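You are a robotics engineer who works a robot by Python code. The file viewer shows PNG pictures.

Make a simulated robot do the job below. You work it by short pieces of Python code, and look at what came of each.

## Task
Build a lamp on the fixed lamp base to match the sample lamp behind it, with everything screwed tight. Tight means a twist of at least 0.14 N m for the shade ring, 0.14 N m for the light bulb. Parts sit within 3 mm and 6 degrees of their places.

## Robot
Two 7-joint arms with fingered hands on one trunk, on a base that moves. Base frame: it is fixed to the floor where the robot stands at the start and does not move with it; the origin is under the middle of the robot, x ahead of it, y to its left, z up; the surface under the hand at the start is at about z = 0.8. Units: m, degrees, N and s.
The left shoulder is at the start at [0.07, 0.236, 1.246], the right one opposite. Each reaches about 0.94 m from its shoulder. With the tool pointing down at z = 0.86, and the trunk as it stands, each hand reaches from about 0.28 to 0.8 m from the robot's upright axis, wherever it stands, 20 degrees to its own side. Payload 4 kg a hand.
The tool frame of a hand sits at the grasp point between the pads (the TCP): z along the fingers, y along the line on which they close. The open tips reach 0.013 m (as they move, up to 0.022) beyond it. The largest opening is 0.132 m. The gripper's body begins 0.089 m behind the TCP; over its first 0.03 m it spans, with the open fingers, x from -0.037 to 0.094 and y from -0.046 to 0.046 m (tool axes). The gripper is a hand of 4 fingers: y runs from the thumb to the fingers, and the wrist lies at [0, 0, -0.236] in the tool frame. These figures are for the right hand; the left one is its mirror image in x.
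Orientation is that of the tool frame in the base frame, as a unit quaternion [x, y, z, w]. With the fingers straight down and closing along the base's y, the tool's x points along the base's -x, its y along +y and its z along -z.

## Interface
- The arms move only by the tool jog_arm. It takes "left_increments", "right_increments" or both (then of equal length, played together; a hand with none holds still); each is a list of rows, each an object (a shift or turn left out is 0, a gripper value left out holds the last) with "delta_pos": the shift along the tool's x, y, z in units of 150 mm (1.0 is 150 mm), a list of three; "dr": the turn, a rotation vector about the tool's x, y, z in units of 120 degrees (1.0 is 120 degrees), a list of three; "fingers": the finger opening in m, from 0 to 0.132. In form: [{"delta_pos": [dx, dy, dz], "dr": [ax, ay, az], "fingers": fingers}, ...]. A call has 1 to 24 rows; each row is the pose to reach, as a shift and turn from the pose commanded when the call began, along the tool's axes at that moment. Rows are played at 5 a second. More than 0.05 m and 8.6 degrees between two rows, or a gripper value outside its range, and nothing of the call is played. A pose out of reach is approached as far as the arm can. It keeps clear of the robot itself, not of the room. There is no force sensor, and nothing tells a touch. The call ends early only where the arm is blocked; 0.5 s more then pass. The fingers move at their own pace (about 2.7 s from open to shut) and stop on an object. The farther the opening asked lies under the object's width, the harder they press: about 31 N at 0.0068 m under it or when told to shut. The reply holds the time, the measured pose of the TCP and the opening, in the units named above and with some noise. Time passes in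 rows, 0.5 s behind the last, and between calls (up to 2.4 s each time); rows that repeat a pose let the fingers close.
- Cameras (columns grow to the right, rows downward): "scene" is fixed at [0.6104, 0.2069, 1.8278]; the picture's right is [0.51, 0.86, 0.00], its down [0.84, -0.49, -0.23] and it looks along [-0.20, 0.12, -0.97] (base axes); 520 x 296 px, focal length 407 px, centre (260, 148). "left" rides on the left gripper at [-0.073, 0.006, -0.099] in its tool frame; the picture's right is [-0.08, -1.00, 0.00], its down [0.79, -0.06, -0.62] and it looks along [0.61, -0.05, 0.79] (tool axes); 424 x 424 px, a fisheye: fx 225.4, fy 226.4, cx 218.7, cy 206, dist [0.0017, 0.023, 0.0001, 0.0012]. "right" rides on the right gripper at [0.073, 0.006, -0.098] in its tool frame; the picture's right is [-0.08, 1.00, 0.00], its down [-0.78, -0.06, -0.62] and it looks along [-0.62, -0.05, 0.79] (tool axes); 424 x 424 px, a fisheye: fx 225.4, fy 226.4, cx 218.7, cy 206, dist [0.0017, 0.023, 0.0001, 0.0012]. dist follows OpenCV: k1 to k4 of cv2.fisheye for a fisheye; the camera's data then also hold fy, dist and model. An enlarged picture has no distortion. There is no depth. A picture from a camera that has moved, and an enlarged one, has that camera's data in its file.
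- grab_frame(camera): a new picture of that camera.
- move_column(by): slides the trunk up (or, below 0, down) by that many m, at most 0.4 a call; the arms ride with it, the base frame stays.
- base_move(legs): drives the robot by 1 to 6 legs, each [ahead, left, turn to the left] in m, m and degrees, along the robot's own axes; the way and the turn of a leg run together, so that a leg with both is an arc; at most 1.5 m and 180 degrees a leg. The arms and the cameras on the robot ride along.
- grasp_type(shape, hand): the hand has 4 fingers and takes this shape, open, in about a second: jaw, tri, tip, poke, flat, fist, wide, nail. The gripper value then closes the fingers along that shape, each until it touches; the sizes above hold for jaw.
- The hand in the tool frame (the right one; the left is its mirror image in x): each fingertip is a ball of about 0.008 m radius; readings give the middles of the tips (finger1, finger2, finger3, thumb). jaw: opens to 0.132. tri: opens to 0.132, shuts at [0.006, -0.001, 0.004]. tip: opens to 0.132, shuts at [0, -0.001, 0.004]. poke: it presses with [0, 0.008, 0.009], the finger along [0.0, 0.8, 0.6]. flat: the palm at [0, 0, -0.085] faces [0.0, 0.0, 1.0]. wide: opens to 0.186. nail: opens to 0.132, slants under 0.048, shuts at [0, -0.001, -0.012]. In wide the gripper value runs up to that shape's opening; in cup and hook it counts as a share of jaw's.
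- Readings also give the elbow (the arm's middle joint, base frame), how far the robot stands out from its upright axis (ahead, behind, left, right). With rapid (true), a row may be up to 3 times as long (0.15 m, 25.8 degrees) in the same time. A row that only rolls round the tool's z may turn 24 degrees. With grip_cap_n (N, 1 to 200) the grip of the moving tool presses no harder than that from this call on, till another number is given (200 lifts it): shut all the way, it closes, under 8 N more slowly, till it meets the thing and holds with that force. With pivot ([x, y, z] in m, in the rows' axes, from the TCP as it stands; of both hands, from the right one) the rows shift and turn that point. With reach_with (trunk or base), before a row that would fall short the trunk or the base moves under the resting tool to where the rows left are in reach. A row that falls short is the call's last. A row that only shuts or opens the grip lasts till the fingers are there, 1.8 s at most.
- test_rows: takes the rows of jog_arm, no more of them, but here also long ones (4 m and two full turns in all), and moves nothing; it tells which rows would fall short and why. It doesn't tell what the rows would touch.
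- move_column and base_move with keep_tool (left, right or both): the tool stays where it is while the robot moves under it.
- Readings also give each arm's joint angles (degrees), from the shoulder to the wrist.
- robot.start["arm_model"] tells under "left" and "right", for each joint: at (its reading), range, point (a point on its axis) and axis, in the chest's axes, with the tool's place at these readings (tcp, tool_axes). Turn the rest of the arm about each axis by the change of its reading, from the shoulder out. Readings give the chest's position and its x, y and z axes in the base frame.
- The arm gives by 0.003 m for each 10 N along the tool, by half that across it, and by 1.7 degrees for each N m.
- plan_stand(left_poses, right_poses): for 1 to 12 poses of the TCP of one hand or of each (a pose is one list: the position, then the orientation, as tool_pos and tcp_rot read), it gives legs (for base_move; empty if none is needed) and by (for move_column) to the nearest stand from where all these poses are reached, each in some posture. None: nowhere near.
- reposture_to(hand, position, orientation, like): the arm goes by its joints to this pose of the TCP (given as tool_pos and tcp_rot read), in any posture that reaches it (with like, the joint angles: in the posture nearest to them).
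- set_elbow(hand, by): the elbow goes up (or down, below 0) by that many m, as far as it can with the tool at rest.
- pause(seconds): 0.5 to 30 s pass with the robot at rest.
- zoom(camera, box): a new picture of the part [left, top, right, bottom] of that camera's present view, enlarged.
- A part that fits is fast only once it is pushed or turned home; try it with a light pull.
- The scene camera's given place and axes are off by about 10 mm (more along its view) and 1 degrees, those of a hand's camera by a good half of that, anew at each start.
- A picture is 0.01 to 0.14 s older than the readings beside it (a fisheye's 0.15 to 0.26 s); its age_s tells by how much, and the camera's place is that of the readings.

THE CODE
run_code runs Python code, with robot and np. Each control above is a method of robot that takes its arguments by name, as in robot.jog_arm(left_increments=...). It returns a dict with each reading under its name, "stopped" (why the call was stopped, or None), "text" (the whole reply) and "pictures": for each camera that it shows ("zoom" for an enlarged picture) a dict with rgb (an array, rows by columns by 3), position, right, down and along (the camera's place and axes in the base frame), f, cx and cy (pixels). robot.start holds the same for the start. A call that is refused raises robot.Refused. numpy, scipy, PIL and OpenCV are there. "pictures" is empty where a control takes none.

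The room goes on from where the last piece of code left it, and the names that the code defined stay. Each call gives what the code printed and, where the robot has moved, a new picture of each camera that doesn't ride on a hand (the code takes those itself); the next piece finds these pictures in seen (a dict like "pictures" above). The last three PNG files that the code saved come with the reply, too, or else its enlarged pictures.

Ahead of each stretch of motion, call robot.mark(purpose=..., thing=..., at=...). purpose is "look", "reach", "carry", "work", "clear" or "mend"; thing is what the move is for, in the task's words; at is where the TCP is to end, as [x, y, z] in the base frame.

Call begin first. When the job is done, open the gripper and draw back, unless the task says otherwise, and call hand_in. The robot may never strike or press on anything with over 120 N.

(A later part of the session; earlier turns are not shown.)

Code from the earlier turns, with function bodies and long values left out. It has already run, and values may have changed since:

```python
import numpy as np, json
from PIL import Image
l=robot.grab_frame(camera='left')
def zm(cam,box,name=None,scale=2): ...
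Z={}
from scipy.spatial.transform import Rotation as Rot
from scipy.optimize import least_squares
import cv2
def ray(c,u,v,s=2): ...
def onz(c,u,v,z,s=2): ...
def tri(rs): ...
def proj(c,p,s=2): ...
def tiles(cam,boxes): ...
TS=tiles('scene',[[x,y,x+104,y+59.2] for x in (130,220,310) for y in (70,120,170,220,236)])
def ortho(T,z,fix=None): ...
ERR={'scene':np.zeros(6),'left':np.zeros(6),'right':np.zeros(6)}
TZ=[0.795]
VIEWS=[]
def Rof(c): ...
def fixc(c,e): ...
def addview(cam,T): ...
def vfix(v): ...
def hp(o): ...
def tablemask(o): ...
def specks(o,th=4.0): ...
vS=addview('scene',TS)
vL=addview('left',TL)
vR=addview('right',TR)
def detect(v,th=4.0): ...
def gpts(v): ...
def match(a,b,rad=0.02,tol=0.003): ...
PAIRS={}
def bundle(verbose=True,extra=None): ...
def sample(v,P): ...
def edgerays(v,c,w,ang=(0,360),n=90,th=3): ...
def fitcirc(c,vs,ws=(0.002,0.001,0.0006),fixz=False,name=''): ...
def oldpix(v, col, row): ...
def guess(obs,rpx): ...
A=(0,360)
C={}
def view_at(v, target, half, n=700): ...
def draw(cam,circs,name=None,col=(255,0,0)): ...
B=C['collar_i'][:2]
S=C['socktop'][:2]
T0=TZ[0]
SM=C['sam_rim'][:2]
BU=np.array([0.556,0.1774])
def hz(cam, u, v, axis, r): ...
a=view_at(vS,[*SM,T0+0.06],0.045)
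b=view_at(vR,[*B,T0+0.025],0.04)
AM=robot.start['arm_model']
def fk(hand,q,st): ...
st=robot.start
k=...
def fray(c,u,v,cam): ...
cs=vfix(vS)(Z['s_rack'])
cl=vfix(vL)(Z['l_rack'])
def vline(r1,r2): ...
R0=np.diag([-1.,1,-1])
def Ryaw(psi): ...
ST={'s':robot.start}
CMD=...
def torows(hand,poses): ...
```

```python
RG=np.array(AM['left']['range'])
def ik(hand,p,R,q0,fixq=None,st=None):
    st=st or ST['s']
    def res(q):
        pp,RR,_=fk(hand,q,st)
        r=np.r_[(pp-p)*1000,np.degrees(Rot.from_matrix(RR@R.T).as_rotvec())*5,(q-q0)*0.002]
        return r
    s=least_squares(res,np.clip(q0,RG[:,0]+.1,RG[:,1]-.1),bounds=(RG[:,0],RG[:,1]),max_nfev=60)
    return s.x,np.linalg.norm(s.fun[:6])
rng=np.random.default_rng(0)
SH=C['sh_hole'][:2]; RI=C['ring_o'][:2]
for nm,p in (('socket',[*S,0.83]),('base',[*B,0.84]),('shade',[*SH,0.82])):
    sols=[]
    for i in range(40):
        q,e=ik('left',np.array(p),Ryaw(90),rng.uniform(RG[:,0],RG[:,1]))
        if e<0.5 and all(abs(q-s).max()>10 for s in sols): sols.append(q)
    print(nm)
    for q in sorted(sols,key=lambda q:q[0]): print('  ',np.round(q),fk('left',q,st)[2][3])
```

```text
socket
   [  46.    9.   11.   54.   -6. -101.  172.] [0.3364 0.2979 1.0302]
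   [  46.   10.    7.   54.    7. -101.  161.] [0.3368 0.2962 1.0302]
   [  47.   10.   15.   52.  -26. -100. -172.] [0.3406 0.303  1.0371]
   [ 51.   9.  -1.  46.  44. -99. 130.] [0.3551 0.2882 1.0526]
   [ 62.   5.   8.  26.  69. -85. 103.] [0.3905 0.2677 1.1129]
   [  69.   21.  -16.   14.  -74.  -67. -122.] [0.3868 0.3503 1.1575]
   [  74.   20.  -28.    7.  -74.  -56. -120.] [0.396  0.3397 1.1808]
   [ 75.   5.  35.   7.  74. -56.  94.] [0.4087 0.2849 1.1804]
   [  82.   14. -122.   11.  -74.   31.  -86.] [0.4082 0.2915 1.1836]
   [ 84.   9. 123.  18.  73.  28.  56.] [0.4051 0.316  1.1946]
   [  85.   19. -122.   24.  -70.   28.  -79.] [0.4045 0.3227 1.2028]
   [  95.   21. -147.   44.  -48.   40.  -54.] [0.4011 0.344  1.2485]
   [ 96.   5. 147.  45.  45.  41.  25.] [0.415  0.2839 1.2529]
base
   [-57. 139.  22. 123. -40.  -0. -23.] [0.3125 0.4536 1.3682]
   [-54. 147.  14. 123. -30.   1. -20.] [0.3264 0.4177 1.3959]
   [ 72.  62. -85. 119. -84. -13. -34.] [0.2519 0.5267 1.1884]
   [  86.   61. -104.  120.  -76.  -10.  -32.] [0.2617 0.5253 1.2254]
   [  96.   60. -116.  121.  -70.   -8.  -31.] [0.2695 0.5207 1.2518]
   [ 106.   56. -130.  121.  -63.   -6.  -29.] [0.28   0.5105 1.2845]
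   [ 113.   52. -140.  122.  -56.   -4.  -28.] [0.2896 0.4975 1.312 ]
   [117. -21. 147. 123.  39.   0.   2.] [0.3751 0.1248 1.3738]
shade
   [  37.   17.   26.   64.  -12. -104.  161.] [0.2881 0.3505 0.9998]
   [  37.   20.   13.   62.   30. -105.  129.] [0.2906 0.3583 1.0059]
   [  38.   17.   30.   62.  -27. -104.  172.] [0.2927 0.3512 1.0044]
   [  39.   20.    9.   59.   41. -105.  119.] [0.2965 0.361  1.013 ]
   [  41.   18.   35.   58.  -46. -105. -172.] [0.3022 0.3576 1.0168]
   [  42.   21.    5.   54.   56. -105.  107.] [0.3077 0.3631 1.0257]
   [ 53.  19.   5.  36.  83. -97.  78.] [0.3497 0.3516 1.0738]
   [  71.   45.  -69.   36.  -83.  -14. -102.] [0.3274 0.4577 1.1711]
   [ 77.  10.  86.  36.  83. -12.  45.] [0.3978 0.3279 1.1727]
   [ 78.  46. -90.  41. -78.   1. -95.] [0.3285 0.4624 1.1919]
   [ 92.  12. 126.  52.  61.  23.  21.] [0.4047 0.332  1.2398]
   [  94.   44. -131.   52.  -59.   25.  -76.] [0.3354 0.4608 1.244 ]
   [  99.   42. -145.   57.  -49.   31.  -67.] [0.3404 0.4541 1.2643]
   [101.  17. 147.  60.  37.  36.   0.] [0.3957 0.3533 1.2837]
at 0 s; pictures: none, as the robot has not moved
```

```python
def ikq3(p,R,q3,q0,st=None):
    st=st or ST['s']
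    def res(q):
        pp,RR,_=fk('left',q,st)
        return np.r_[(pp-p)*1000,np.degrees(Rot.from_matrix(RR@R.T).as_rotvec())*5,(q[2]-q3)]
    s=least_squares(res,q0); return s.x
NR=np.array([-0.31,0.951]); PR=np.array([0.34,0.629]); POST=np.array([0.315,0.635])
NW=np.array([0.951,0.31]); PW=np.array([0.697,0.685])
q0=np.array(st['left_joint angles'])
for tgt,psi in (([*S,0.93],107),([*S,0.93],150),([0.62,0.33,1.0],107)):
    q1=ikq3(np.array(tgt),Ryaw(psi),-135,np.array([95,21,-140,44,-48,40,-54.]))
    print(tgt,psi,np.round(q1))
    for s in np.linspace(0,1,11):
        q=q0+(q1-q0)*s; p,R,pts=fk('left',q,st)
        e=pts[3]; w=pts[5]
        print('  %.1f'%s,'tcp',np.round(p,3),'tilt %.0f'%np.degrees(np.arccos(-R[2,2])),'elbow',np.round(e,3),'post %.3f'%np.linalg.norm(e[:2]-POST),'rack tcp %.3f wrist %.3f'%(-(p[:2]-PR)@NR,-(pts[4][:2]-PR)@NR))
```

```text
[np.float64(0.6849829820138245), np.float64(0.3784333404558277), 0.93] 107 [ 102.   24. -135.   44.  -69.   36.  -51.]
code15:17: RuntimeWarning: invalid value encountered in arccos
  print('  %.1f'%s,'tcp',np.round(p,3),'tilt %.0f'%np.degrees(np.arccos(-R[2,2])),'elbow',np.round(e,3),'post %.3f'%np.linalg.norm(e[:2]-POST),'rack tcp %.3f wrist %.3f'%(-(p[:2]-PR)@NR,-(pts[4][:2]-PR)@NR))
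  0.0 tcp [0.359 0.425 1.136] tilt nan elbow [0.068 0.484 1.49 ] post 0.289 rack tcp 0.200 wrist 0.227
  0.1 tcp [0.373 0.462 1.112] tilt 13 elbow [0.045 0.53  1.431] post 0.290 rack tcp 0.169 wrist 0.136
  0.2 tcp [0.388 0.481 1.067] tilt 25 elbow [0.042 0.562 1.364] post 0.282 rack tcp 0.155 wrist 0.068
  0.3 tcp [0.408 0.478 1.008] tilt 34 elbow [0.062 0.58  1.298] post 0.259 rack tcp 0.165 wrist 0.034
  0.4 tcp [0.434 0.45  0.947] tilt 41 elbow [0.101 0.582 1.242] post 0.221 rack tcp 0.199 wrist 0.038
  0.5 tcp [0.461 0.409 0.893] tilt 44 elbow [0.154 0.57  1.202] post 0.173 rack tcp 0.247 wrist 0.075
  0.6 tcp [0.489 0.366 0.851] tilt 44 elbow [0.215 0.545 1.182] post 0.134 rack tcp 0.296 wrist 0.132
  0.7 tcp [0.519 0.337 0.826] tilt 39 elbow [0.276 0.509 1.184] post 0.132 rack tcp 0.333 wrist 0.198
  0.8 tcp [0.559 0.331 0.823] tilt 30 elbow [0.33  0.464 1.206] post 0.172 rack tcp 0.351 wrist 0.264
  0.9 tcp [0.615 0.348 0.853] tilt 17 elbow [0.37  0.412 1.245] post 0.230 rack tcp 0.353 wrist 0.324
  1.0 tcp [0.685 0.378 0.93 ] tilt nan elbow [0.394 0.355 1.294] post 0.290 rack tcp 0.345 wrist 0.381
[np.float64(0.6849829820138245), np.float64(0.3784333404558277), 0.93] 150 [ 102.   24. -135.   44.  -69.   36.   -8.]
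  0.0 tcp [0.359 0.425 1.136] tilt nan elbow [0.068 0.484 1.49 ] post 0.289 rack tcp 0.200 wrist 0.227
  0.1 tcp [0.373 0.462 1.112] tilt 13 elbow [0.045 0.53  1.431] post 0.290 rack tcp 0.169 wrist 0.136
  0.2 tcp [0.388 0.481 1.067] tilt 25 elbow [0.042 0.562 1.364] post 0.282 rack tcp 0.155 wrist 0.067
  0.3 tcp [0.408 0.478 1.008] tilt 34 elbow [0.062 0.58  1.298] post 0.259 rack tcp 0.165 wrist 0.034
  0.4 tcp [0.434 0.45  0.947] tilt 41 elbow [0.101 0.582 1.242] post 0.221 rack tcp 0.199 wrist 0.038
  0.5 tcp [0.461 0.409 0.893] tilt 44 elbow [0.154 0.57  1.202] post 0.173 rack tcp 0.247 wrist 0.075
  0.6 tcp [0.489 0.366 0.851] tilt 44 elbow [0.215 0.545 1.182] post 0.134 rack tcp 0.296 wrist 0.132
  0.7 tcp [0.519 0.337 0.826] tilt 39 elbow [0.276 0.509 1.184] post 0.132 rack tcp 0.333 wrist 0.198
  0.8 tcp [0.559 0.331 0.823] tilt 30 elbow [0.33  0.464 1.206] post 0.172 rack tcp 0.351 wrist 0.264
  0.9 tcp [0.615 0.348 0.853] tilt 17 elbow [0.37  0.412 1.245] post 0.230 rack tcp 0.353 wrist 0.324
  1.0 tcp [0.685 0.378 0.93 ] tilt nan elbow [0.394 0.355 1.294] post 0.290 rack tcp 0.345 wrist 0.381
[0.62, 0.33, 1.0] 107 [ 120.   33. -135.   77.  -69.   30.  -33.]
  0.0 tcp [0.359 0.425 1.136] tilt nan elbow [0.068 0.484 1.49 ] post 0.289 rack tcp 0.200 wrist 0.227
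  0.1 tcp [0.364 0.452 1.114] tilt 12 elbow [0.038 0.527 1.434] post 0.298 rack tcp 0.176 wrist 0.147
  0.2 tcp [0.375 0.458 1.077] tilt 23 elbow [0.03  0.558 1.371] post 0.295 rack tcp 0.174 wrist 0.091
  0.3 tcp [0.396 0.441 1.034] tilt 32 elbow [0.046 0.577 1.309] post 0.275 rack tcp 0.196 wrist 0.069
  0.4 tcp [0.424 0.404 0.994] tilt 39 elbow [0.083 0.583 1.259] post 0.237 rack tcp 0.240 wrist 0.081
  0.5 tcp [0.453 0.356 0.963] tilt 42 elbow [0.136 0.577 1.227] post 0.188 rack tcp 0.295 wrist 0.121
  0.6 tcp [0.48  0.309 0.941] tilt 42 elbow [0.195 0.559 1.218] post 0.142 rack tcp 0.348 wrist 0.179
  0.7 tcp [0.506 0.276 0.929] tilt 37 elbow [0.253 0.531 1.231] post 0.121 rack tcp 0.387 wrist 0.244
  0.8 tcp [0.536 0.266 0.928] tilt 28 elbow [0.301 0.495 1.266] post 0.140 rack tcp 0.406 wrist 0.306
  0.9 tcp [0.574 0.285 0.947] tilt 16 elbow [0.333 0.453 1.317] post 0.183 rack tcp 0.399 wrist 0.356
  1.0 tcp [0.62 0.33 1.  ] tilt nan elbow [0.344 0.406 1.377] post 0.231 rack tcp 0.371 wrist 0.392
at 0 s; pictures: none, as the robot has not moved
```

```python
def rackdist(P):
    P=np.atleast_2d(P)[:,:2]; tdir=np.array([0.951,0.31]); c=np.array([0.300,0.613])
    a=(P-c)@tdir; b=-(P-c)@NR
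    return np.where(a>0,b,np.hypot(a,np.maximum(b,0)))
def body(q,st):
    p,R,pts=fk('left',q,st)
    seg=lambda a,b,r,n=6:[(a+(b-a)*s,r) for s in np.linspace(0,1,n)]
    L=seg(pts[1],pts[3],0.075)+seg(pts[3],pts[4],0.065)+seg(pts[4],pts[6],0.06,3)+seg(pts[6],p-R[:,2]*0.1,0.05,3)
    for y in (-0.076,0.076):
        for z in (0,-0.04): L.append((p+R@np.array([0,y,z]),0.03))
    L.append((p+R@np.array([-0.075,0.006,-0.1]),0.03))
    return p,R,np.array([x for x,r in L]),np.array([r for x,r in L])
RH=np.array([[0.561,0.007,z] for z in (1.1,1.2,1.3,1.4)]+[[0.561,0.06,1.12],[0.45,-0.1,1.41]])
def evalpath(q0,q1,st):
    p0=fk('left',q0,st)[0]; p1=fk('left',q1,st)[0]; cl=[];dev=[];low=[];rh=[];tl=[]
    for s in np.linspace(0,1,21):
        p,R,P,r=body(q0+(q1-q0)*s,st)
        cl.append((rackdist(P)-r).min()); u=np.clip((p-p0)@(p1-p0)/((p1-p0)@(p1-p0)),0,1); dev.append(np.linalg.norm(p-p0-u*(p1-p0))); low.append(p[2])
        rh.append((np.linalg.norm(P[:,None]-RH[None],axis=2)-r[:,None]-0.06).min()); tl.append(np.degrees(np.arccos(np.clip(-R[2,2],-1,1))))
    return min(cl),max(dev),min(p0[2],p1[2])-min(low),min(rh),max(tl)
out=[]
for x in (0.42,0.48,0.54,0.60):
  for y in (0.24,0.30,0.36):
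    for z in (0.96,1.0,1.05):
      for q3 in (-144,-130,-115):
        q1=ikq3(np.array([x,y,z]),Ryaw(90),q3,np.array([110,45,q3,100,-60,10,-30.]))
        mg=np.minimum(q1-RG[:,0],RG[:,1]-q1).min()
        if mg>2: out.append(([x,y,z,q3],np.round(q1),np.round(evalpath(q0,q1,st),3)))
out.sort(key=lambda o:-o[2][0])
for o in out[:40]: print(*o)
```

```text
[0.42, 0.36, 1.0, -144] [ 144.   61. -144.  124.  -74.   17.  -37.] [ 0.043  0.079  0.024  0.168 32.053]
[0.42, 0.36, 1.0, -130] [ 133.   66. -130.  123.  -82.   14.  -38.] [ 0.043  0.069  0.021  0.195 27.623]
[0.42, 0.36, 1.05, -144] [ 151.   59. -144.  123.  -77.   24.  -38.] [ 0.043  0.089  0.039  0.146 34.249]
[0.42, 0.36, 0.96, -144] [ 137.   62. -144.  123.  -70.   11.  -37.] [ 0.041  0.073  0.016  0.186 30.509]
[0.42, 0.36, 0.96, -130] [ 127.   67. -130.  123.  -78.    9.  -38.] [ 0.038  0.07   0.012  0.212 25.975]
[0.42, 0.3, 1.05, -130] [ 141.   56. -130.  126.  -78.   24.  -27.] [ 0.035  0.062  0.028  0.117 33.969]
[0.42, 0.3, 1.05, -144] [ 150.   50. -144.  127.  -67.   26.  -25.] [ 0.034  0.094  0.028  0.088 38.742]
[0.42, 0.3, 1.0, -144] [ 142.   51. -144.  128.  -64.   18.  -24.] [ 0.031  0.087  0.018  0.108 36.573]
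[0.42, 0.3, 1.0, -130] [ 133.   57. -130.  127.  -75.   16.  -26.] [ 0.03   0.063  0.016  0.137 31.584]
[0.48, 0.36, 1.0, -144] [ 138.   52. -144.  112.  -68.   20.  -40.] [ 0.028  0.102  0.035  0.151 36.129]
[0.48, 0.36, 1.05, -144] [ 144.   51. -144.  111.  -72.   26.  -42.] [ 0.028  0.111  0.051  0.13  37.878]
[0.42, 0.24, 1.05, -144] [ 150.   38. -144.  129.  -56.   28.  -13.] [ 0.026  0.102  0.02   0.038 43.958]
[0.42, 0.24, 1.05, -130] [ 141.   46. -130.  128.  -69.   26.  -15.] [ 0.026  0.064  0.017  0.061 38.568]
[0.42, 0.3, 0.96, -144] [ 136.   51. -144.  127.  -62.   12.  -24.] [ 0.026  0.083  0.012  0.128 34.966]
[0.42, 0.3, 0.96, -130] [ 126.   57. -130.  126.  -72.   10.  -26.] [ 0.026  0.064  0.009  0.157 29.799]
[0.42, 0.24, 1.05, -115] [ 129.   50. -115.  127.  -80.   23.  -16.] [ 0.025  0.061  0.02   0.085 33.645]
[0.48, 0.3, 1.05, -144] [ 144.   43. -144.  115.  -64.   29.  -30.] [ 0.025  0.111  0.04   0.073 41.67 ]
[0.48, 0.3, 1.05, -130] [ 135.   49. -130.  113.  -76.   24.  -33.] [ 0.025  0.077  0.039  0.106 36.48 ]
[0.48, 0.36, 0.96, -144] [ 132.   53. -144.  111.  -65.   16.  -40.] [ 0.025  0.097  0.025  0.169 34.907]
[0.48, 0.36, 1.0, -130] [ 129.   57. -130.  110.  -78.   17.  -43.] [ 0.025  0.072  0.03   0.182 31.191]
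[0.48, 0.36, 1.05, -130] [ 135.   56. -130.  109.  -82.   22.  -44.] [ 0.025  0.083  0.048  0.164 33.037]
[0.48, 0.36, 0.96, -130] [ 123.   58. -130.  110.  -74.   12.  -42.] [ 0.024  0.071  0.02   0.191 29.884]
[0.42, 0.24, 1.0, -144] [ 142.   39. -144.  130.  -54.   20.  -12.] [ 0.023  0.099  0.013  0.058 41.82 ]
[0.42, 0.3, 0.96, -115] [ 115.   61. -115.  126.  -81.    8.  -27.] [ 0.023  0.071  0.007  0.159 25.112]
[0.48, 0.3, 1.0, -144] [ 138.   44. -144.  115.  -61.   22.  -29.] [ 0.023  0.104  0.028  0.095 39.887]
[0.48, 0.3, 1.0, -130] [ 129.   50. -130.  114.  -72.   18.  -32.] [ 0.023  0.069  0.024  0.127 34.532]
[0.48, 0.36, 0.96, -115] [ 113.   61. -115.  109.  -82.    9.  -44.] [ 0.023  0.078  0.016  0.191 25.26 ]
[0.42, 0.24, 1.0, -130] [ 133.   46. -130.  129.  -67.   18.  -14.] [ 0.022  0.06   0.01   0.083 36.196]
[0.48, 0.3, 0.96, -144] [ 132.   44. -144.  115.  -59.   17.  -28.] [ 0.022  0.1    0.021  0.117 38.578]
[0.42, 0.24, 0.96, -144] [ 135.   39. -144.  129.  -53.   14.  -12.] [ 0.021  0.097  0.009  0.078 40.208]
[0.42, 0.24, 1.0, -115] [ 121.   51. -115.  128.  -78.   15.  -16.] [ 0.021  0.063  0.009  0.106 31.058]
[0.48, 0.24, 1.05, -144] [ 144.   33. -144.  117.  -55.   31.  -19.] [ 0.021  0.112  0.031  0.02  46.022]
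[0.48, 0.24, 1.05, -130] [ 135.   40. -130.  115.  -69.   27.  -22.] [ 0.021  0.073  0.028  0.049 40.417]
[0.48, 0.24, 1.05, -115] [ 125.   45. -115.  114.  -81.   22.  -25.] [ 0.021  0.07   0.031  0.076 35.162]
[0.48, 0.3, 0.96, -130] [ 123.   50. -130.  114.  -70.   13.  -31.] [ 0.021  0.068  0.016  0.134 33.094]
[0.48, 0.3, 0.96, -115] [ 113.   54. -115.  113.  -79.   10.  -34.] [ 0.021  0.075  0.013  0.134 28.04 ]
[0.42, 0.24, 0.96, -130] [ 126.   46. -130.  128.  -66.   11.  -14.] [ 0.02   0.059  0.006  0.106 34.337]
[0.42, 0.24, 0.96, -115] [ 115.   51. -115.  127.  -76.    9.  -16.] [ 0.02   0.067  0.005  0.11  29.035]
[0.48, 0.24, 1.0, -144] [ 138.   34. -144.  117.  -53.   24.  -18.] [ 0.02   0.109  0.022  0.046 44.238]
[0.48, 0.24, 1.0, -130] [ 129.   41. -130.  116.  -67.   20.  -21.] [ 0.02   0.068  0.018  0.074 38.428]
at 0 s; pictures: none, as the robot has not moved
```

```python
RH0=RH.copy()
for sh in ([0.03,-0.07],[0.04,-0.10]):
    s2=dict(st); s2['chest position']=np.array(st['chest position'])+[*sh,0]; RH=RH0+[*sh,0]
    print('shift',sh)
    for nm,p in (('socket',[*S,0.835]),('socket up',[*S,0.93]),('base',[*B,0.85]),('base up',[*B,0.97]),('shade',[*SH,0.82]),('ring',[*RI,0.815]),('bulb',[0.556,0.177,0.88])):
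        for q3 in (-140,-115):
            q=ikq3(np.array(p),Ryaw(90),q3,np.array([100,45,q3,80,-60,10,-30.]),s2); _,_,P,r=body(q,s2)
            print('  ',nm,np.round(q),'rack %.3f'%(rackdist(P)-r).min(),'right %.3f'%(np.linalg.norm(P[:,None]-RH[None],axis=2)-r[:,None]-0.06).min())
    out=[]
    for x in (0.48,0.54,0.60):
      for y in (0.28,0.33):
        for z in (1.0,1.05):
          for q3 in (-138,-128):
            q1=ikq3(np.array([x,y,z]),Ryaw(90),q3,np.array([110,45,q3,100,-60,10,-30.]),s2)
            mg=np.minimum(q1-RG[:,0],RG[:,1]-q1).min()
            if mg>2: print([x,y,z,q3],np.round(q1),np.round(evalpath(q0,q1,s2),3))
```

```text
shift [0.03, -0.07]
   socket [  95.   31. -140.   46.  -55.   34.  -66.] rack 0.232 right 0.223
   socket [  87.   31. -115.   33.  -72.   20.  -84.] rack 0.238 right 0.228
   socket up [ 106.   33. -140.   51.  -65.   36.  -70.] rack 0.220 right 0.243
   socket up [  97.   34. -115.   40.  -81.   20.  -84.] rack 0.220 right 0.255
   base [ 117.   69. -140.  124.  -64.   -5.  -41.] rack 0.070 right 0.236
   base [  97.   74. -115.  123.  -73.   -8.  -43.] rack 0.069 right 0.237
   base up [ 139.   71. -140.  130.  -79.   10.  -37.] rack 0.084 right 0.238
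   base up [ 119.   75. -115.  129.  -88.    7.  -38.] rack 0.076 right 0.238
   shade [  96.   48. -140.   49.  -54.   31.  -80.] rack 0.077 right 0.350
   shade [  86.   49. -115.   40.  -69.   19.  -95.] rack 0.077 right 0.348
   ring [ 106.   47. -140.   90.  -52.   11.  -48.] rack 0.140 right 0.189
   ring [  92.   53. -115.   88.  -67.    2.  -56.] rack 0.114 right 0.197
   bulb [ 116.   33. -140.  103.  -51.   13.  -25.] rack 0.212 right 0.068
   bulb [ 100.   42. -115.  100.  -71.    5.  -33.] rack 0.174 right 0.069
[0.48, 0.28, 1.0, -138] [ 137.   58. -138.  118.  -74.   17.  -37.] [ 0.071  0.077  0.026  0.162 32.597]
[0.48, 0.28, 1.0, -128] [ 130.   61. -128.  117.  -80.   15.  -38.] [ 0.07   0.07   0.024  0.182 29.331]
[0.48, 0.28, 1.05, -138] [ 144.   56. -138.  117.  -77.   24.  -38.] [ 0.072  0.086  0.042  0.142 34.615]
[0.48, 0.33, 1.0, -138] [ 137.   64. -138.  113.  -79.   16.  -47.] [ 0.074  0.077  0.03   0.211 29.818]
[0.54, 0.28, 1.0, -138] [ 132.   49. -138.  105.  -70.   21.  -42.] [ 0.068  0.098  0.038  0.154 36.335]
[0.54, 0.28, 1.0, -128] [ 125.   53. -128.  104.  -77.   18.  -44.] [ 0.068  0.08   0.035  0.175 32.778]
[0.54, 0.28, 1.05, -138] [ 138.   48. -138.  104.  -74.   26.  -43.] [ 0.069  0.108  0.056  0.134 37.981]
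[0.54, 0.28, 1.05, -128] [ 131.   51. -128.  103.  -81.   23.  -45.] [ 0.068  0.09   0.053  0.157 34.478]
[0.54, 0.33, 1.0, -138] [ 131.   55. -138.  101.  -74.   20.  -51.] [ 0.069  0.103  0.044  0.2   34.011]
[0.54, 0.33, 1.0, -128] [ 125.   58. -128.  100.  -80.   17.  -53.] [ 0.069  0.084  0.039  0.221 30.641]
[0.54, 0.33, 1.05, -138] [ 137.   53. -138.   99.  -78.   25.  -53.] [ 0.069  0.114  0.063  0.18  35.56 ]
[0.6, 0.28, 1.0, -138] [ 126.   41. -138.   91.  -67.   26.  -47.] [ 0.067  0.124  0.056  0.161 40.033]
[0.6, 0.28, 1.0, -128] [ 121.   44. -128.   89.  -75.   22.  -50.] [ 0.064  0.103  0.052  0.172 36.293]
[0.6, 0.28, 1.05, -138] [ 131.   40. -138.   89.  -72.   31.  -49.] [ 0.066  0.133  0.076  0.142 41.424]
[0.6, 0.28, 1.05, -128] [ 126.   43. -128.   87.  -79.   26.  -52.] [ 0.063  0.113  0.072  0.165 37.709]
[0.6, 0.33, 1.0, -138] [ 125.   45. -138.   86.  -71.   26.  -55.] [ 0.059  0.129  0.064  0.204 38.108]
[0.6, 0.33, 1.0, -128] [ 120.   48. -128.   84.  -77.   21.  -58.] [ 0.055  0.108  0.058  0.22  34.506]
[0.6, 0.33, 1.05, -138] [ 130.   44. -138.   84.  -75.   29.  -58.] [ 0.058  0.139  0.085  0.186 39.406]
shift [0.04, -0.1]
   socket [  95.   33. -140.   45.  -56.   35.  -69.] rack 0.239 right 0.247
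   socket [  86.   33. -115.   31.  -72.   21.  -88.] rack 0.239 right 0.250
   socket up [ 106.   35. -140.   50.  -66.   36.  -74.] rack 0.237 right 0.267
   socket up [  97.   36. -115.   38.  -81.   20.  -88.] rack 0.238 right 0.277
   base [ 118.   76. -140.  123.  -67.   -6.  -47.] rack 0.095 right 0.268
   base [  97.   79. -115.  122.  -74.   -8.  -48.] rack 0.097 right 0.269
   base up [ 142.   78. -140.  128.  -85.    8.  -43.] rack 0.107 right 0.269
   base up [ 120.   81. -115.  128.  -91.    7.  -44.] rack 0.104 right 0.269
   shade [  94.   49. -140.   44.  -55.   34.  -85.] rack 0.077 right 0.352
   shade [  84.   48. -115.   32.  -70.   22. -101.] rack 0.077 right 0.343
   ring [ 106.   51. -140.   90.  -53.   10.  -52.] rack 0.150 right 0.220
   ring [  92.   57. -115.   87.  -67.    2.  -59.] rack 0.129 right 0.227
   bulb [ 116.   38. -140.  105.  -53.   12.  -29.] rack 0.213 right 0.099
   bulb [ 101.   47. -115.  102.  -72.    4.  -36.] rack 0.179 right 0.101
[0.48, 0.28, 1.0, -138] [ 138.   63. -138.  117.  -78.   16.  -43.] [ 0.095  0.073  0.027  0.194 30.185]
[0.54, 0.28, 1.0, -138] [ 132.   54. -138.  105.  -73.   20.  -46.] [ 0.091  0.097  0.039  0.182 34.218]
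[0.54, 0.28, 1.0, -128] [ 126.   57. -128.  104.  -79.   16.  -48.] [ 0.092  0.079  0.035  0.203 30.824]
[0.54, 0.28, 1.05, -138] [ 138.   53. -138.  104.  -77.   25.  -48.] [ 0.092  0.107  0.058  0.162 35.863]
[0.54, 0.33, 1.0, -138] [ 132.   59. -138.  100.  -77.   19.  -56.] [ 0.092  0.1    0.045  0.228 32.129]
[0.54, 0.33, 1.05, -138] [ 138.   57. -138.   98.  -82.   23.  -58.] [ 0.093  0.113  0.065  0.208 33.653]
[0.6, 0.28, 1.0, -138] [ 127.   45. -138.   91.  -70.   25.  -51.] [ 0.091  0.122  0.057  0.185 38.174]
[0.6, 0.28, 1.0, -128] [ 121.   48. -128.   89.  -77.   20.  -54.] [ 0.089  0.102  0.052  0.201 34.546]
[0.6, 0.28, 1.05, -138] [ 132.   44. -138.   89.  -74.   29.  -53.] [ 0.092  0.133  0.077  0.166 39.547]
[0.6, 0.28, 1.05, -128] [ 126.   47. -128.   87.  -82.   24.  -56.] [ 0.088  0.112  0.072  0.189 35.935]
[0.6, 0.33, 1.0, -138] [ 126.   49. -138.   85.  -73.   24.  -60.] [ 0.083  0.127  0.064  0.227 36.454]
[0.6, 0.33, 1.0, -128] [ 121.   52. -128.   84.  -79.   20.  -62.] [ 0.079  0.106  0.058  0.248 32.961]
[0.6, 0.33, 1.05, -138] [ 131.   47. -138.   83.  -78.   28.  -62.] [ 0.082  0.138  0.086  0.21  37.718]
at 0 s; pictures: none, as the robot has not moved
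```

```python
def upd(r,sync=None):
    ST['s']=r
    for h in (sync or []):
        CMD[h]=[np.array(r[h+'_tool_pos']),Rot.from_quat(r[h+'_tcp_rot']).as_matrix()]
    return r
def show(r=None,h='left'):
    r=r or ST['s']; R=Rot.from_quat(r[h+'_tcp_rot']).as_matrix(); M=R@R0.T
    print('t',r['time'],'stop',r['stopped'],'pos',r[h+'_tool_pos'],'yaw %.1f'%np.degrees(np.arctan2(M[1,0],M[0,0])),'z',np.round(R[:,2],3),'gap',r[h+'_finger_gap'])
    print('   q',r[h+'_joint angles'],'elbow',r[h+'_elbow'],'chest',r['chest position'],'\n   tips',r[h+'_fingertips'])
robot.mark(purpose='reach',thing='lamp socket',at=[float(S[0]),float(S[1]),0.84])
r=upd(robot.base_move(legs=[[0.015,-0.06,0]]),['left','right']); print(r['text'])
s2=ST['s']; RH=RH0+[0.015,-0.06,0]
tgt=np.array([0.52,0.30,1.0]); q1=ikq3(tgt,Ryaw(107),-135,np.array([130,50,-135,100,-70,20,-30.]),s2)
print(np.round(q1),np.round(evalpath(np.array(s2['left_joint angles']),q1,s2),3))
```

```text
time: 1.6
left_tool_pos: [0.378, 0.3657, 1.1346]
left_tcp_rot: [0.0, 1.0, 0.0, -0.001]
left_finger_gap: 0.1319
left_shape: jaw
left_fingertips: [[-0.0228, 0.0741, 0.0052], [0.0004, 0.0738, 0.0055], [0.0235, 0.0748, 0.0047], [0.0, -0.0761, 0.0041]]
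left_joint angles: [7.8, 134.1, 0.4, 124.8, -68.5, 40.3, -140.2]
left_elbow: [0.0831, 0.4258, 1.4906]
right_tool_pos: [0.5758, -0.0543, 1.0975]
right_tcp_rot: [0.0, 1.0, -0.001, -0.002]
right_finger_gap: 0.1318
right_shape: jaw
right_fingertips: [[0.0229, 0.0737, 0.0051], [0.0003, 0.0741, 0.0047], [-0.0234, 0.0742, 0.0045], [-0.0003, -0.0755, 0.0043]]
right_joint angles: [119.8, 3.0, -107.2, 74.8, -83.7, 32.7, 69.1]
right_elbow: [0.3884, -0.2826, 1.4107]
trunk travel left (down, up): [-0.725, 0.215]
robot x, y, heading: [0.0137, -0.0575, 0.1]
stands out: [0.613, 0.288, 0.567, 0.303]
chest position: [0.0192, -0.0602, 1.2445]
chest axes: [[1.0, 0.0001, -0.0035], [-0.0001, 1.0, 0.0003], [0.0035, -0.0003, 1.0]]
[ 130.   53. -135.  105.  -73.   20.  -27.] [ 0.067  0.091  0.037  0.181 34.314]
at 2 s; pictures: scene
```

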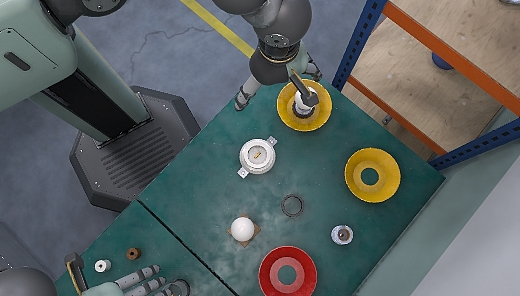

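```python
def fproj(c,P,cam):
    cc=fixc(c,ERR[cam]); q=(np.atleast_2d(P)-cc['position'])@Rof(cc)
    th=np.arctan2(np.hypot(q[:,0],q[:,1]),q[:,2]); k=c['dist']
    td=th*(1+k[0]*th**2+k[1]*th**4+k[2]*th**6+k[3]*th**8); rr=np.hypot(q[:,0],q[:,1])+1e-12
    return np.stack([c['cx']+c['f']*td*q[:,0]/rr,c['cy']+c['fy']*td*q[:,1]/rr],1)
def snap(cam,focus=(),grid=True,size=80,fs=None):
    g=robot.grab_frame(camera=cam); c=g['pictures'][cam]; boxes=[]
    if grid:
        X,Y=np.meshgrid(np.arange(0.30,0.78,0.02),np.arange(0.04,0.64,0.02)); P=np.c_[X.ravel(),Y.ravel(),np.full(X.size,TZ[0])]
        uv=fproj(c,P,cam); ok=(uv>0).all(1)&(uv<424).all(1)&(uv[:,1]<335)&(np.linalg.norm(uv-[218,206],axis=1)<250)
        stp=size*0.8
        for i,j in sorted(set(map(tuple,(uv[ok]//stp).astype(int)))):
            x=min(max(i*stp-0.1*size,0),424-size); y=min(max(j*stp-0.1*size,0),424-size); boxes.append([x,y,x+size,y+size])
    for p,rad in focus:
        u=fproj(c,np.array(p),cam)[0]; s=fs or max(45,2.4*225*rad/np.linalg.norm(np.array(p)-c['position']))
        if (u>0).all() and (u<424).all():
            x=min(max(u[0]-s/2,0),424-s); y=min(max(u[1]-s/2,0),424-s); boxes.append([x,y,x+s,y+s])
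    T=[]
    for b in boxes:
        try: T.append(zm(cam,b))
        except robot.Refused as e: pass
    v=dict(cam=cam,T=T,own=np.zeros(6),full=c,st=ST['s']); return v
def register(v,refs=None,tol=0.0015,rad=0.006):
    VIEWS.append(v); n=len(VIEWS)-1; o,P=detect(v)
    for a in (refs if refs is not None else range(n)):
        m=match(VIEWS[a],v,rad,tol)
        if len(m)>=5: PAIRS[a,n]=m
    print('view',n,v['cam'],len(v['T']),'tiles',len(P),'specks',{k[0]:len(m) for k,m in PAIRS.items() if k[1]==n}); return o
import time; t0=time.time()
vL1=snap('left',[([*B,T0+0.03],0.04)]); vR1=snap('right',[([*B,T0+0.03],0.04),([*S,T0+0.03],0.04)]); print(time.time()-t0)
print(vL1['full']['position'],vL1['T'][0]['position'],vL1['T'][-1]['position'])
q=Rot.from_matrix(Ryaw(107)).as_quat()
r=upd(robot.reposture_to(hand='left',position=[float(x) for x in tgt],orientation=[float(x) for x in q],like=[float(x) for x in q1])); CMD['left']=[tgt.copy(),Ryaw(107)]; show()
vL2=snap('left',[([*B,T0+0.03],0.04),([*RI,T0+0.01],0.035),([*S,T0+0.03],0.04)])
Image.fromarray(vL2['full']['rgb']).resize((848,848),Image.LANCZOS).save('a.png')
```

```text
16.36099076271057
[0.452  0.3715 1.2332] [0.452  0.3715 1.2332] [0.452  0.3715 1.2332]
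t 7.5 stop None pos [0.5204, 0.3002, 0.9999] yaw 106.9 z [ 0.002 -0.001 -1.   ] gap 0.1319
   q [128.1, 54.0, -130.7, 105.9, -75.9, 18.0, -26.7] elbow [0.2751, 0.4419, 1.3662] chest [0.0211, -0.0572, 1.2466] 
   tips [[-0.0228, 0.0741, 0.0052], [0.0004, 0.0738, 0.0055], [0.0235, 0.0748, 0.0047], [0.0, -0.0761, 0.0041]]
at 7 s; pictures: scene, a.png
```

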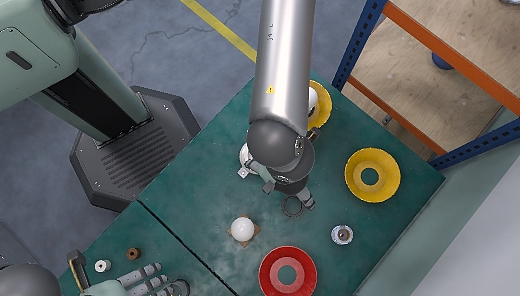

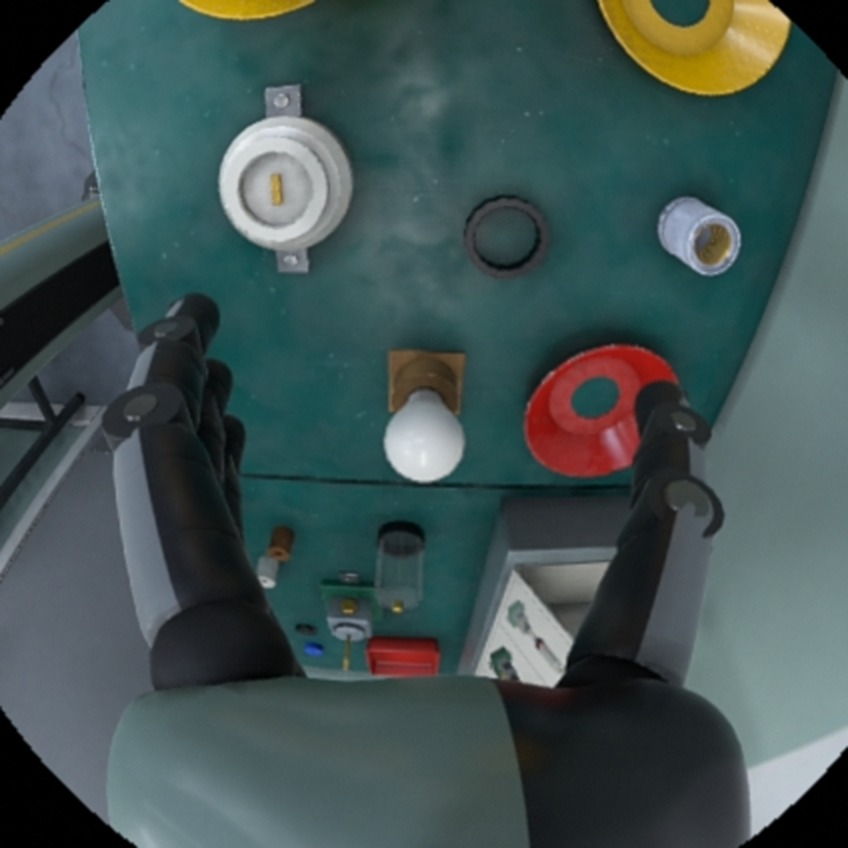

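```python
for v in (vL1,vR1,vL2): register(v)
OWN=np.array([.0006]*3+[.0017]*3)
def bundle(verbose=True,extra=None):
    names=['scene','left','right']
    def unpack(x):
        for k,n in enumerate(names): ERR[n]=x[6*k:6*k+6].copy()
        TZ[0]=x[18]
        for k,v in enumerate(VIEWS): v['own']=x[19+6*k:25+6*k].copy()
    PM={k:np.array(m) for k,m in PAIRS.items() if len(m)}
    def res(x):
        unpack(x); r=[ERR['scene']/np.array([.007,.007,.015,.012,.012,.012])]
        for n in names[1:]: r.append(ERR[n]/np.array([.0035,.0035,.006,.007,.007,.007]))
        r.append([(TZ[0]-0.8)/0.02])
        for v in VIEWS: r.append(v['own']/(OWN if v['cam']!='scene' else 1e-5))
        G=[gpts(v) for v in VIEWS]
        for (a,b),m in PM.items():
            d=((G[a][m[:,0]]-G[b][m[:,1]])/0.0004).ravel()
            r.append(np.sign(d)*np.sqrt(2*np.log1p(d*d/2)))
        if extra: r.append(extra())
        return np.concatenate(r)
    x0=np.r_[ERR['scene'],ERR['left'],ERR['right'],TZ[0],np.concatenate([v['own'] for v in VIEWS])]
    s=least_squares(res,x0,x_scale=0.005,max_nfev=25); unpack(s.x)
    sd=np.sqrt(np.diag(np.linalg.inv(s.jac.T@s.jac)))
    if verbose:
        for k,n in enumerate(names): print(n,np.round(ERR[n][:3]*1000,1),np.round(np.degrees(ERR[n][3:]),2),'sd',np.round(sd[6*k:6*k+3]*1000,1),np.round(np.degrees(sd[6*k+3:6*k+6]),2))
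        print('table %.4f +- %.4f'%(TZ[0],sd[18]))
        for k,v in enumerate(VIEWS[1:]): print('  own',k+1,v['cam'],np.round(v['own'][:3]*1000,1),np.round(np.degrees(v['own'][3:]),2))
        G=[gpts(v) for v in VIEWS]
        print('med mm',[round(float(1000*np.median(np.linalg.norm(G[a][m[:,0]]-G[b][m[:,1]],axis=1))),2) for (a,b),m in PM.items()])
def rematch(tol=0.001):
    for b in range(len(VIEWS)):
        for a in range(b):
            m=match(VIEWS[a],VIEWS[b],0.002,tol)
            if len(m)>=5: PAIRS[a,b]=m
            else: PAIRS.pop((a,b),None)
# keep the parts' places tied to the scene camera, so that they follow each refit
def toS(p): c=vfix(vS)(TS[0]); return (np.array(p)-c['position'])@Rof(c)
def frS(q): c=vfix(vS)(TS[0]); return c['position']+Rof(c)@q
ANCH={k:toS(p) for k,p in dict(base=[*B,T0],sock=[0.6851,0.3785,T0],shade=[*SH,T0],ring=[*RI,T0],bulb=[*BU,T0],sample=[*SM,T0]).items()}
def where(k):
    c=vfix(vS)(TS[0]); d=Rof(c)@ANCH[k]; return c['position']+d*(TZ[0]-c['position'][2])/d[2]
bundle(False); rematch(); bundle()
for k in ANCH: print(k,where(k))
```

```text
view 3 left 17 tiles 159 specks {0: 83, 1: 99, 2: 65}
view 4 right 11 tiles 177 specks {0: 72, 1: 59, 2: 88, 3: 62}
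view 5 left 27 tiles 165 specks {0: 6, 2: 7, 3: 71, 4: 5}
scene [-3.1  1.1  2. ] [-0.08 -0.6  -0.27] sd [1.4 1.5 4. ] [0.06 0.08 0.21]
left [-0.4 -2.4 -7.7] [-0.14  0.06  0.69] sd [0.5 2.  2.5] [0.06 0.15 0.18]
right [1.4 0.5 2.3] [-0.05 -0.06 -0.03] sd [1.8 2.2 2.8] [0.07 0.15 0.18]
table 0.7996 +- 0.0036
  own 1 left [ 1.6 -0.1 -0.5] [-0.06 -0.    0.06]
  own 2 right [ 0.3 -0.6 -0.6] [-0.06  0.01 -0.03]
  own 3 left [-1.6  0.2  0.4] [ 0.02  0.06 -0.04]
  own 4 right [-0.3  0.6  0.6] [ 0.05 -0.02  0.03]
  own 5 left [-0.1 -0.1  0. ] [ 0.03 -0.05  0.03]
med mm [0.08, 0.1, 0.11, 0.1, 0.12, 0.11, 0.13, 0.1, 0.11, 0.14, 0.06, 0.11, 0.11, 0.11, 0.09]
base [0.4151 0.2988 0.7996]
sock [0.6878 0.3775 0.7996]
shade [0.602  0.5196 0.7996]
ring [0.5665 0.3121 0.7996]
bulb [0.5582 0.1773 0.7996]
sample [0.3693 0.4616 0.7996]
at 7 s; pictures: none, as the robot has not moved
```

```python
for i in range(3):
    g=robot.grab_frame(camera='left'); print(g['text'][:300].replace('\n',' | '), g['pictures']['left']['position'],g['pictures']['left']['age_s'])
o=ortho(vL2['T'],TZ[0],vfix(vL2)); Image.fromarray(o[::-1,::-1]).save('a.png')
print({k:len(m) for k,m in PAIRS.items()})
```

```text
taken [0.4934 0.3684 1.0995] 0.234
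taken [0.4934 0.3684 1.0995] 0.234
taken [0.4934 0.3684 1.0995] 0.234
{(0, 1): 79, (0, 2): 71, (1, 2): 62, (0, 3): 82, (1, 3): 97, (2, 3): 65, (0, 4): 69, (1, 4): 58, (2, 4): 83, (3, 4): 62, (0, 5): 71, (2, 5): 61, (3, 5): 71, (4, 5): 65, (1, 5): 67}
at 7 s; pictures: a.png
```

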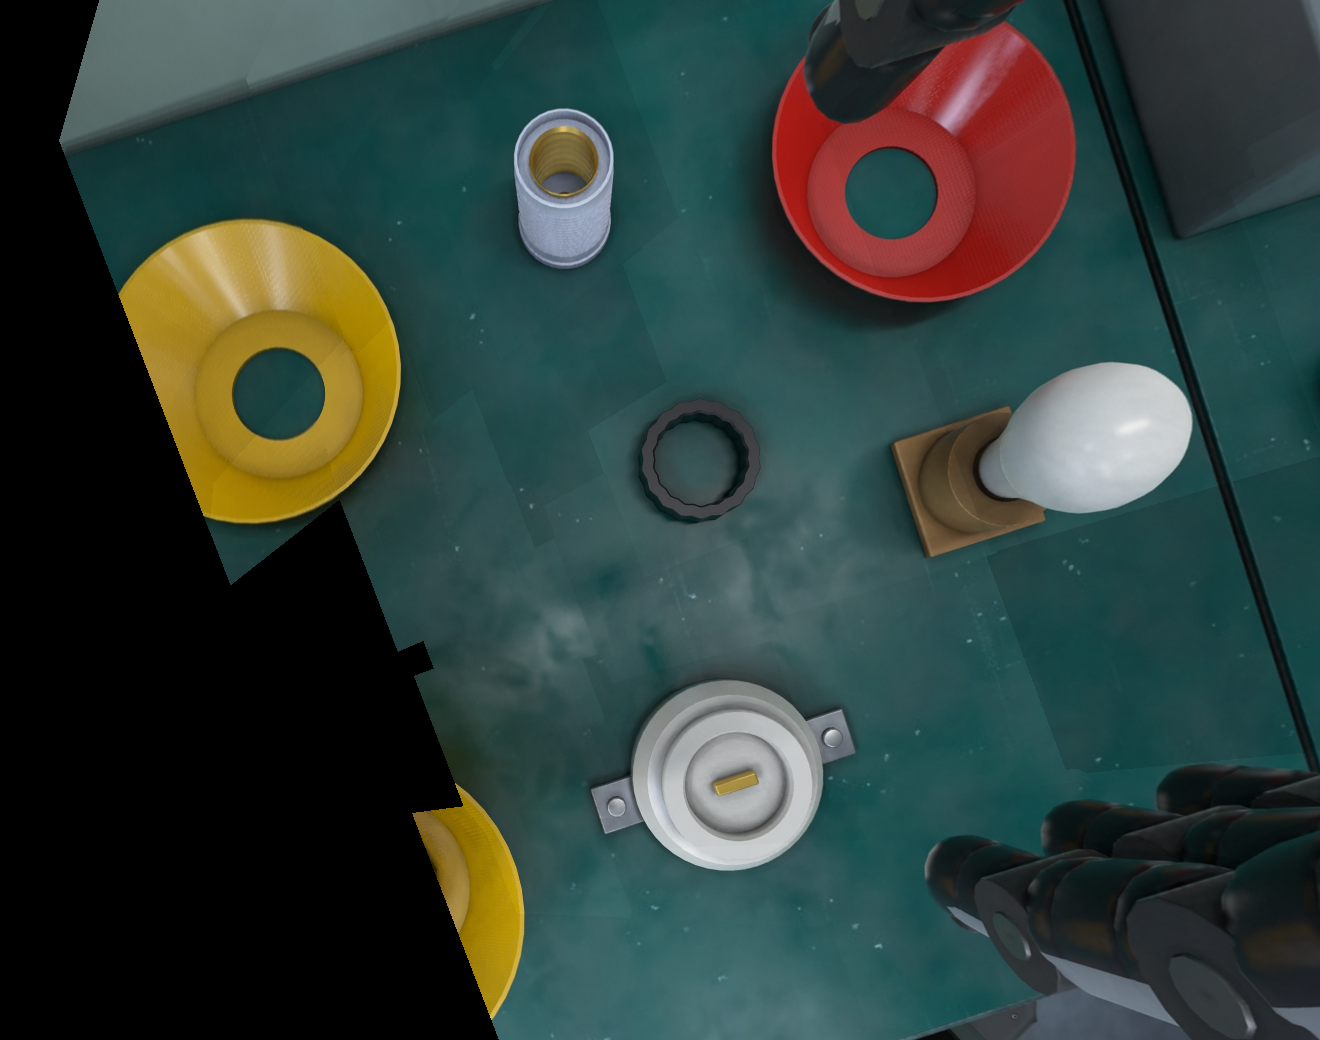

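```python
from scipy.interpolate import PchipInterpolator
from scipy.spatial.transform import Slerp
PSI={'left':107.0}
def play(poses,hand='left',**kw):
    for i in range(0,len(poses),24):
        ch=poses[i:i+24]
        r=robot.jog_arm(**{hand+'_increments':torows(hand,ch)},**kw); upd(r)
        if r['stopped'] or 'short' in r['text']:
            print('!!',r['text']); upd(r,[hand]); return r
        CMD[hand]=[np.array(ch[-1][0],float),ch[-1][1]]
    return r
def curve(pts,n,rnd=0.04):
    # polyline with rounded corners, sampled with ease in and out
    pts=[np.array(p,float) for p in pts]; D=[pts[0]]
    for i in range(1,len(pts)-1):
        a,b,c=pts[i-1:i+2]; ra=min(rnd,0.5*np.linalg.norm(b-a)); rc=min(rnd,0.5*np.linalg.norm(c-b))
        p=b+(a-b)/np.linalg.norm(a-b)*ra; q=b+(c-b)/np.linalg.norm(c-b)*rc
        D+=[(1-t)**2*p+2*t*(1-t)*b+t*t*q for t in np.linspace(0,1,12)]
    D=np.array(D+[pts[-1]]); s=np.r_[0,np.cumsum(np.linalg.norm(np.diff(D,axis=0),axis=1)+1e-9)]
    t=np.linspace(0,1,n+1)[1:]; u=0.25*t+0.75*(0.5-0.5*np.cos(np.pi*t))
    return np.stack([np.interp(u*s[-1],s,D[:,k]) for k in range(3)],1),u,s[-1]
def plan(pts,psi=None,gap=None,step=0.035,rnd=0.05,n=None,span=(0,1),gspan=0.0):
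    p0=CMD['left'][0]; ps0=PSI['left']; psi=ps0 if psi is None else psi
    L=curve([p0]+list(pts),2,rnd)[2]
    n=n or int(max(2,np.ceil(1.45*L/step),np.ceil(1.45*abs(psi-ps0)/8.2/(span[1]-span[0]))))
    P,u,_=curve([p0]+list(pts),n,rnd); w=np.clip((u-span[0])/(span[1]-span[0]),0,1)
    return [(P[i],Ryaw(ps0+(psi-ps0)*w[i]),gap if u[i]>=gspan else None) for i in range(n)],psi
def go(pts,psi=None,gap=None,cap=None,**kw):
    poses,psi=plan(pts,psi,gap,**kw)
    r=play(poses,**({'grip_cap_n':cap} if cap else {})); PSI['left']=psi; show(r); return r
S=where('sock')[:2]; T0=TZ[0]
robot.mark(purpose='reach',thing='lamp socket',at=[float(S[0]),float(S[1]),float(T0+0.042)])
poses,_=plan([[*S,0.95],[*S,T0+0.085]],gap=0.07)
print(robot.test_rows(left_increments=torows('left',poses+[([*S,T0+0.035],Ryaw(107))]))['text'])
```

```text
every row is in reach
left fingertips at the last pose, as now bent (base frame): [[0.61, 0.378, 0.83], [0.617, 0.356, 0.83], [0.624, 0.334, 0.83], [0.76, 0.4, 0.831]]
at 7 s; pictures: scene
```

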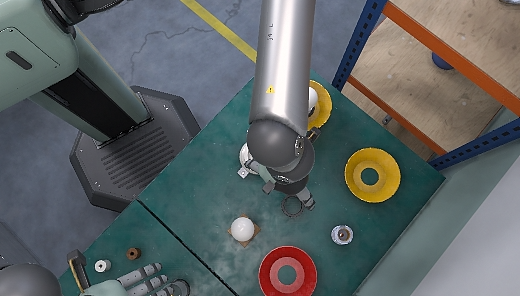

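```python
go([[*S,0.95],[*S,T0+0.085]],gap=0.07)
vL3=snap('left',[([*S,T0+0.03],0.03)],size=100); register(vL3); bundle(False); rematch(); bundle()
for k in ANCH: print(k,where(k))
Image.fromarray(vL3['full']['rgb']).resize((848,848),Image.LANCZOS).save('a.png')
vR3=snap('right',[([*S,T0+0.07],0.07)],grid=False)
Image.fromarray(view_at(vR3,[*S,T0+0.07],0.07)['rgb']).save('b.png')
```

```text
t 10.7 stop None pos [0.689, 0.378, 0.8856] yaw 106.9 z [ 0.002 -0.001 -1.   ] gap 0.0708
   q [96.0, 29.3, -129.4, 39.6, -68.7, 30.8, -58.7] elbow [0.4019, 0.3265, 1.2636] chest [0.0219, -0.0584, 1.2487] 
   tips [[-0.0226, 0.0422, 0.0049], [0.0, 0.0422, 0.0051], [0.0228, 0.0422, 0.0049], [0.0003, -0.0456, 0.0036]]
view 6 left 18 tiles 117 specks {0: 37, 1: 35, 2: 32, 3: 33, 4: 35, 5: 37}
scene [-3.   1.4  1.4] [-0.07 -0.61 -0.31] sd [1.2 1.4 3.4] [0.06 0.07 0.16]
left [-0.4 -2.4 -7.6] [-0.16  0.06  0.65] sd [0.4 2.  2.5] [0.05 0.11 0.14]
right [0.9 0.6 2.5] [-0.05 -0.03 -0.06] sd [1.2 2.1 2.7] [0.07 0.12 0.15]
table 0.7990 +- 0.0033
  own 1 left [ 1.6 -0.2 -0.4] [-0.05  0.02  0.06]
  own 2 right [ 0.4 -0.6 -0.6] [-0.06  0.01 -0.03]
  own 3 left [-1.5  0.1  0.4] [ 0.04  0.08 -0.04]
  own 4 right [-0.3  0.6  0.7] [ 0.05 -0.01  0.03]
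  own 5 left [-0.2 -0.3  0.2] [ 0.05 -0.04  0.02]
  own 6 left [ 0.1  0.3 -0.2] [-0.04 -0.06 -0.  ]
med mm [0.08, 0.1, 0.11, 0.1, 0.12, 0.12, 0.12, 0.09, 0.12, 0.14, 0.07, 0.11, 0.11, 0.11, 0.09, 0.09, 0.1, 0.08, 0.1, 0.09, 0.08]
base [0.4149 0.2986 0.799 ]
sock [0.6879 0.3775 0.799 ]
shade [0.6019 0.5198 0.799 ]
ring [0.5665 0.312  0.799 ]
bulb [0.5583 0.1771 0.799 ]
sample [0.3689 0.4616 0.799 ]
at 11 s; pictures: scene, a.png, b.png
```

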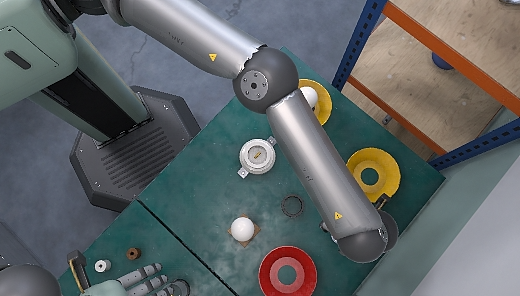

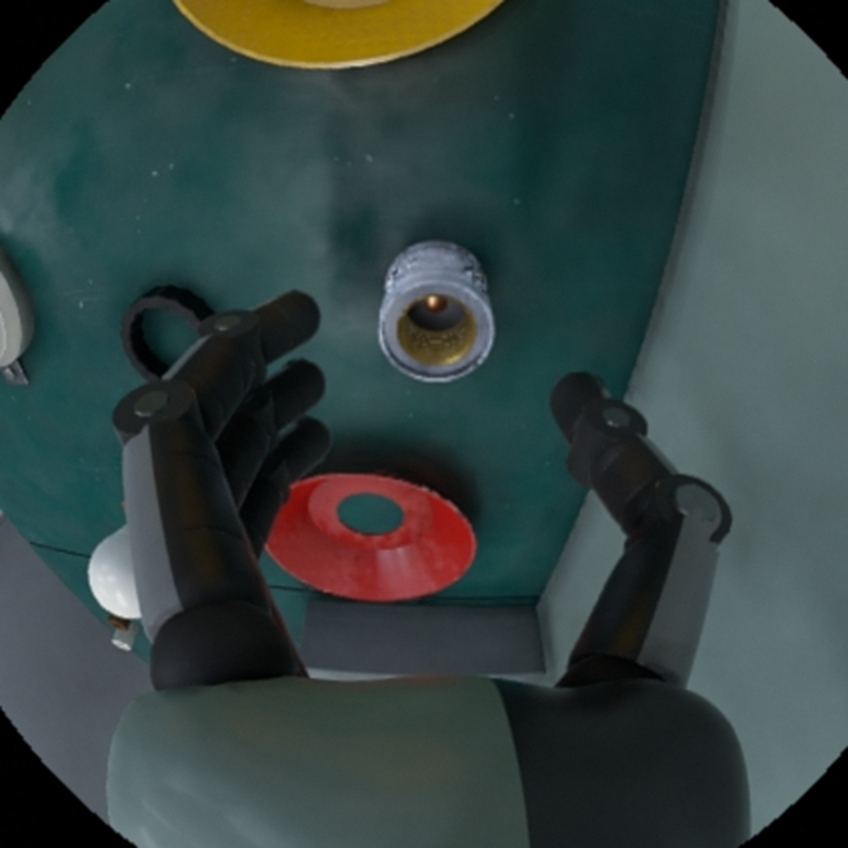

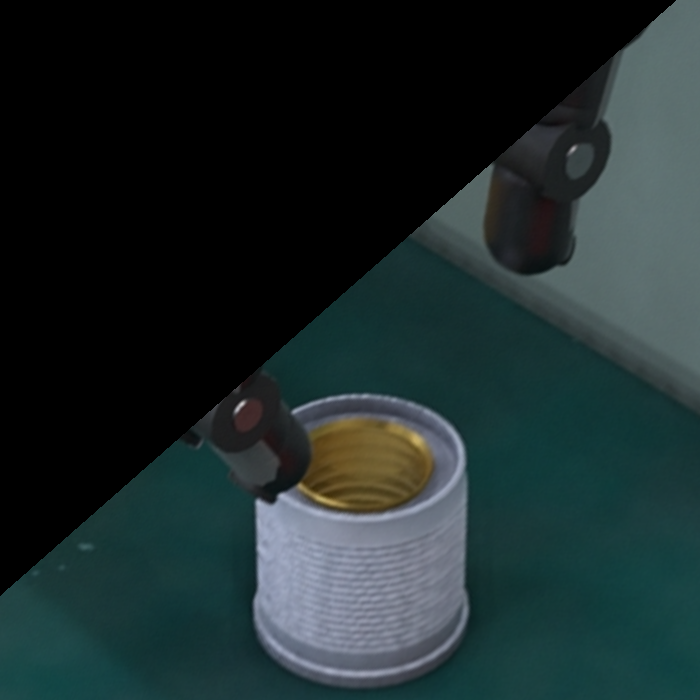

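```python
NOM={}
def toolpose(v):
    # pose of the tool as the fitted view implies
    s=v['st']; h=v['cam']; Rt=Rot.from_quat(s[h+'_tcp_rot']).as_matrix(); pt=np.array(s[h+'_tool_pos'])
    c=v['T'][0]; Rc=Rof(c); NOM.setdefault(h,[]).append((Rt.T@(c['position']-pt),Rt.T@Rc))
    tn=np.mean([a for a,b in NOM[h]],0); Rn=Rot.from_matrix([b for a,b in NOM[h]]).mean().as_matrix()
    c2=fixc(c,v['own']); R=Rof(c2)@Rn.T
    return c2['position']-R@tn,R
vL.update(st=robot.start)
for v in (vL,vL1,vL2,vL3): print(toolpose(v)[0],v['st']['left_tool_pos'])
def tipsw(v):
    p,R=toolpose(v); return p+np.array(v['st']['left_fingertips'])@R.T
def drawballs(cam,P,r=0.008,im=None,col=(0,255,0)):
    im=cam['rgb'].copy() if im is None else im
    for p in P:
        a=p-cam['position']; a/=np.linalg.norm(a); u=np.cross(a,[0.3,0.2,1]); u/=np.linalg.norm(u); w=np.cross(a,u)
        t=np.linspace(0,2*np.pi,36,endpoint=False)
        for x,y in proj(cam,p+r*(np.outer(np.cos(t),u)+np.outer(np.sin(t),w)),1): cv2.circle(im,(int(x),int(y)),1,col,-1)
    return im
vL3['T']+=[zm('left',[110,130,190,210]),zm('left',[110,165,190,245]),zm('left',[260,165,330,235])]
TP=tipsw(vL3)
br=lambda im:(255*(im/255.)**0.55).astype(np.uint8)
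a=view_at(vL3,TP[1],0.035); b=view_at(vL3,TP[3],0.035)
a['rgb']=br(a['rgb']); b['rgb']=br(b['rgb'])
Image.fromarray(np.hstack([drawballs(a,TP),drawballs(b,TP)])).save('a.png')
vR3['own']=vR1['own']; vR3['T']+=[zm('right',[330,125,400,195])]
c=view_at(vR3,[*S,T0+0.08],0.06); c['rgb']=br(c['rgb']); Image.fromarray(drawballs(c,TP)).save('b.png')
```

```text
[0.3633 0.4259 1.1341] [0.3629, 0.4275, 1.1338]
[0.3779 0.3671 1.1342] [0.378, 0.3657, 1.1346]
[0.5201 0.2999 1.    ] [0.5204, 0.3002, 0.9999]
[0.6884 0.3772 0.886 ] [0.689, 0.378, 0.8856]
at 11 s; pictures: a.png, b.png
```

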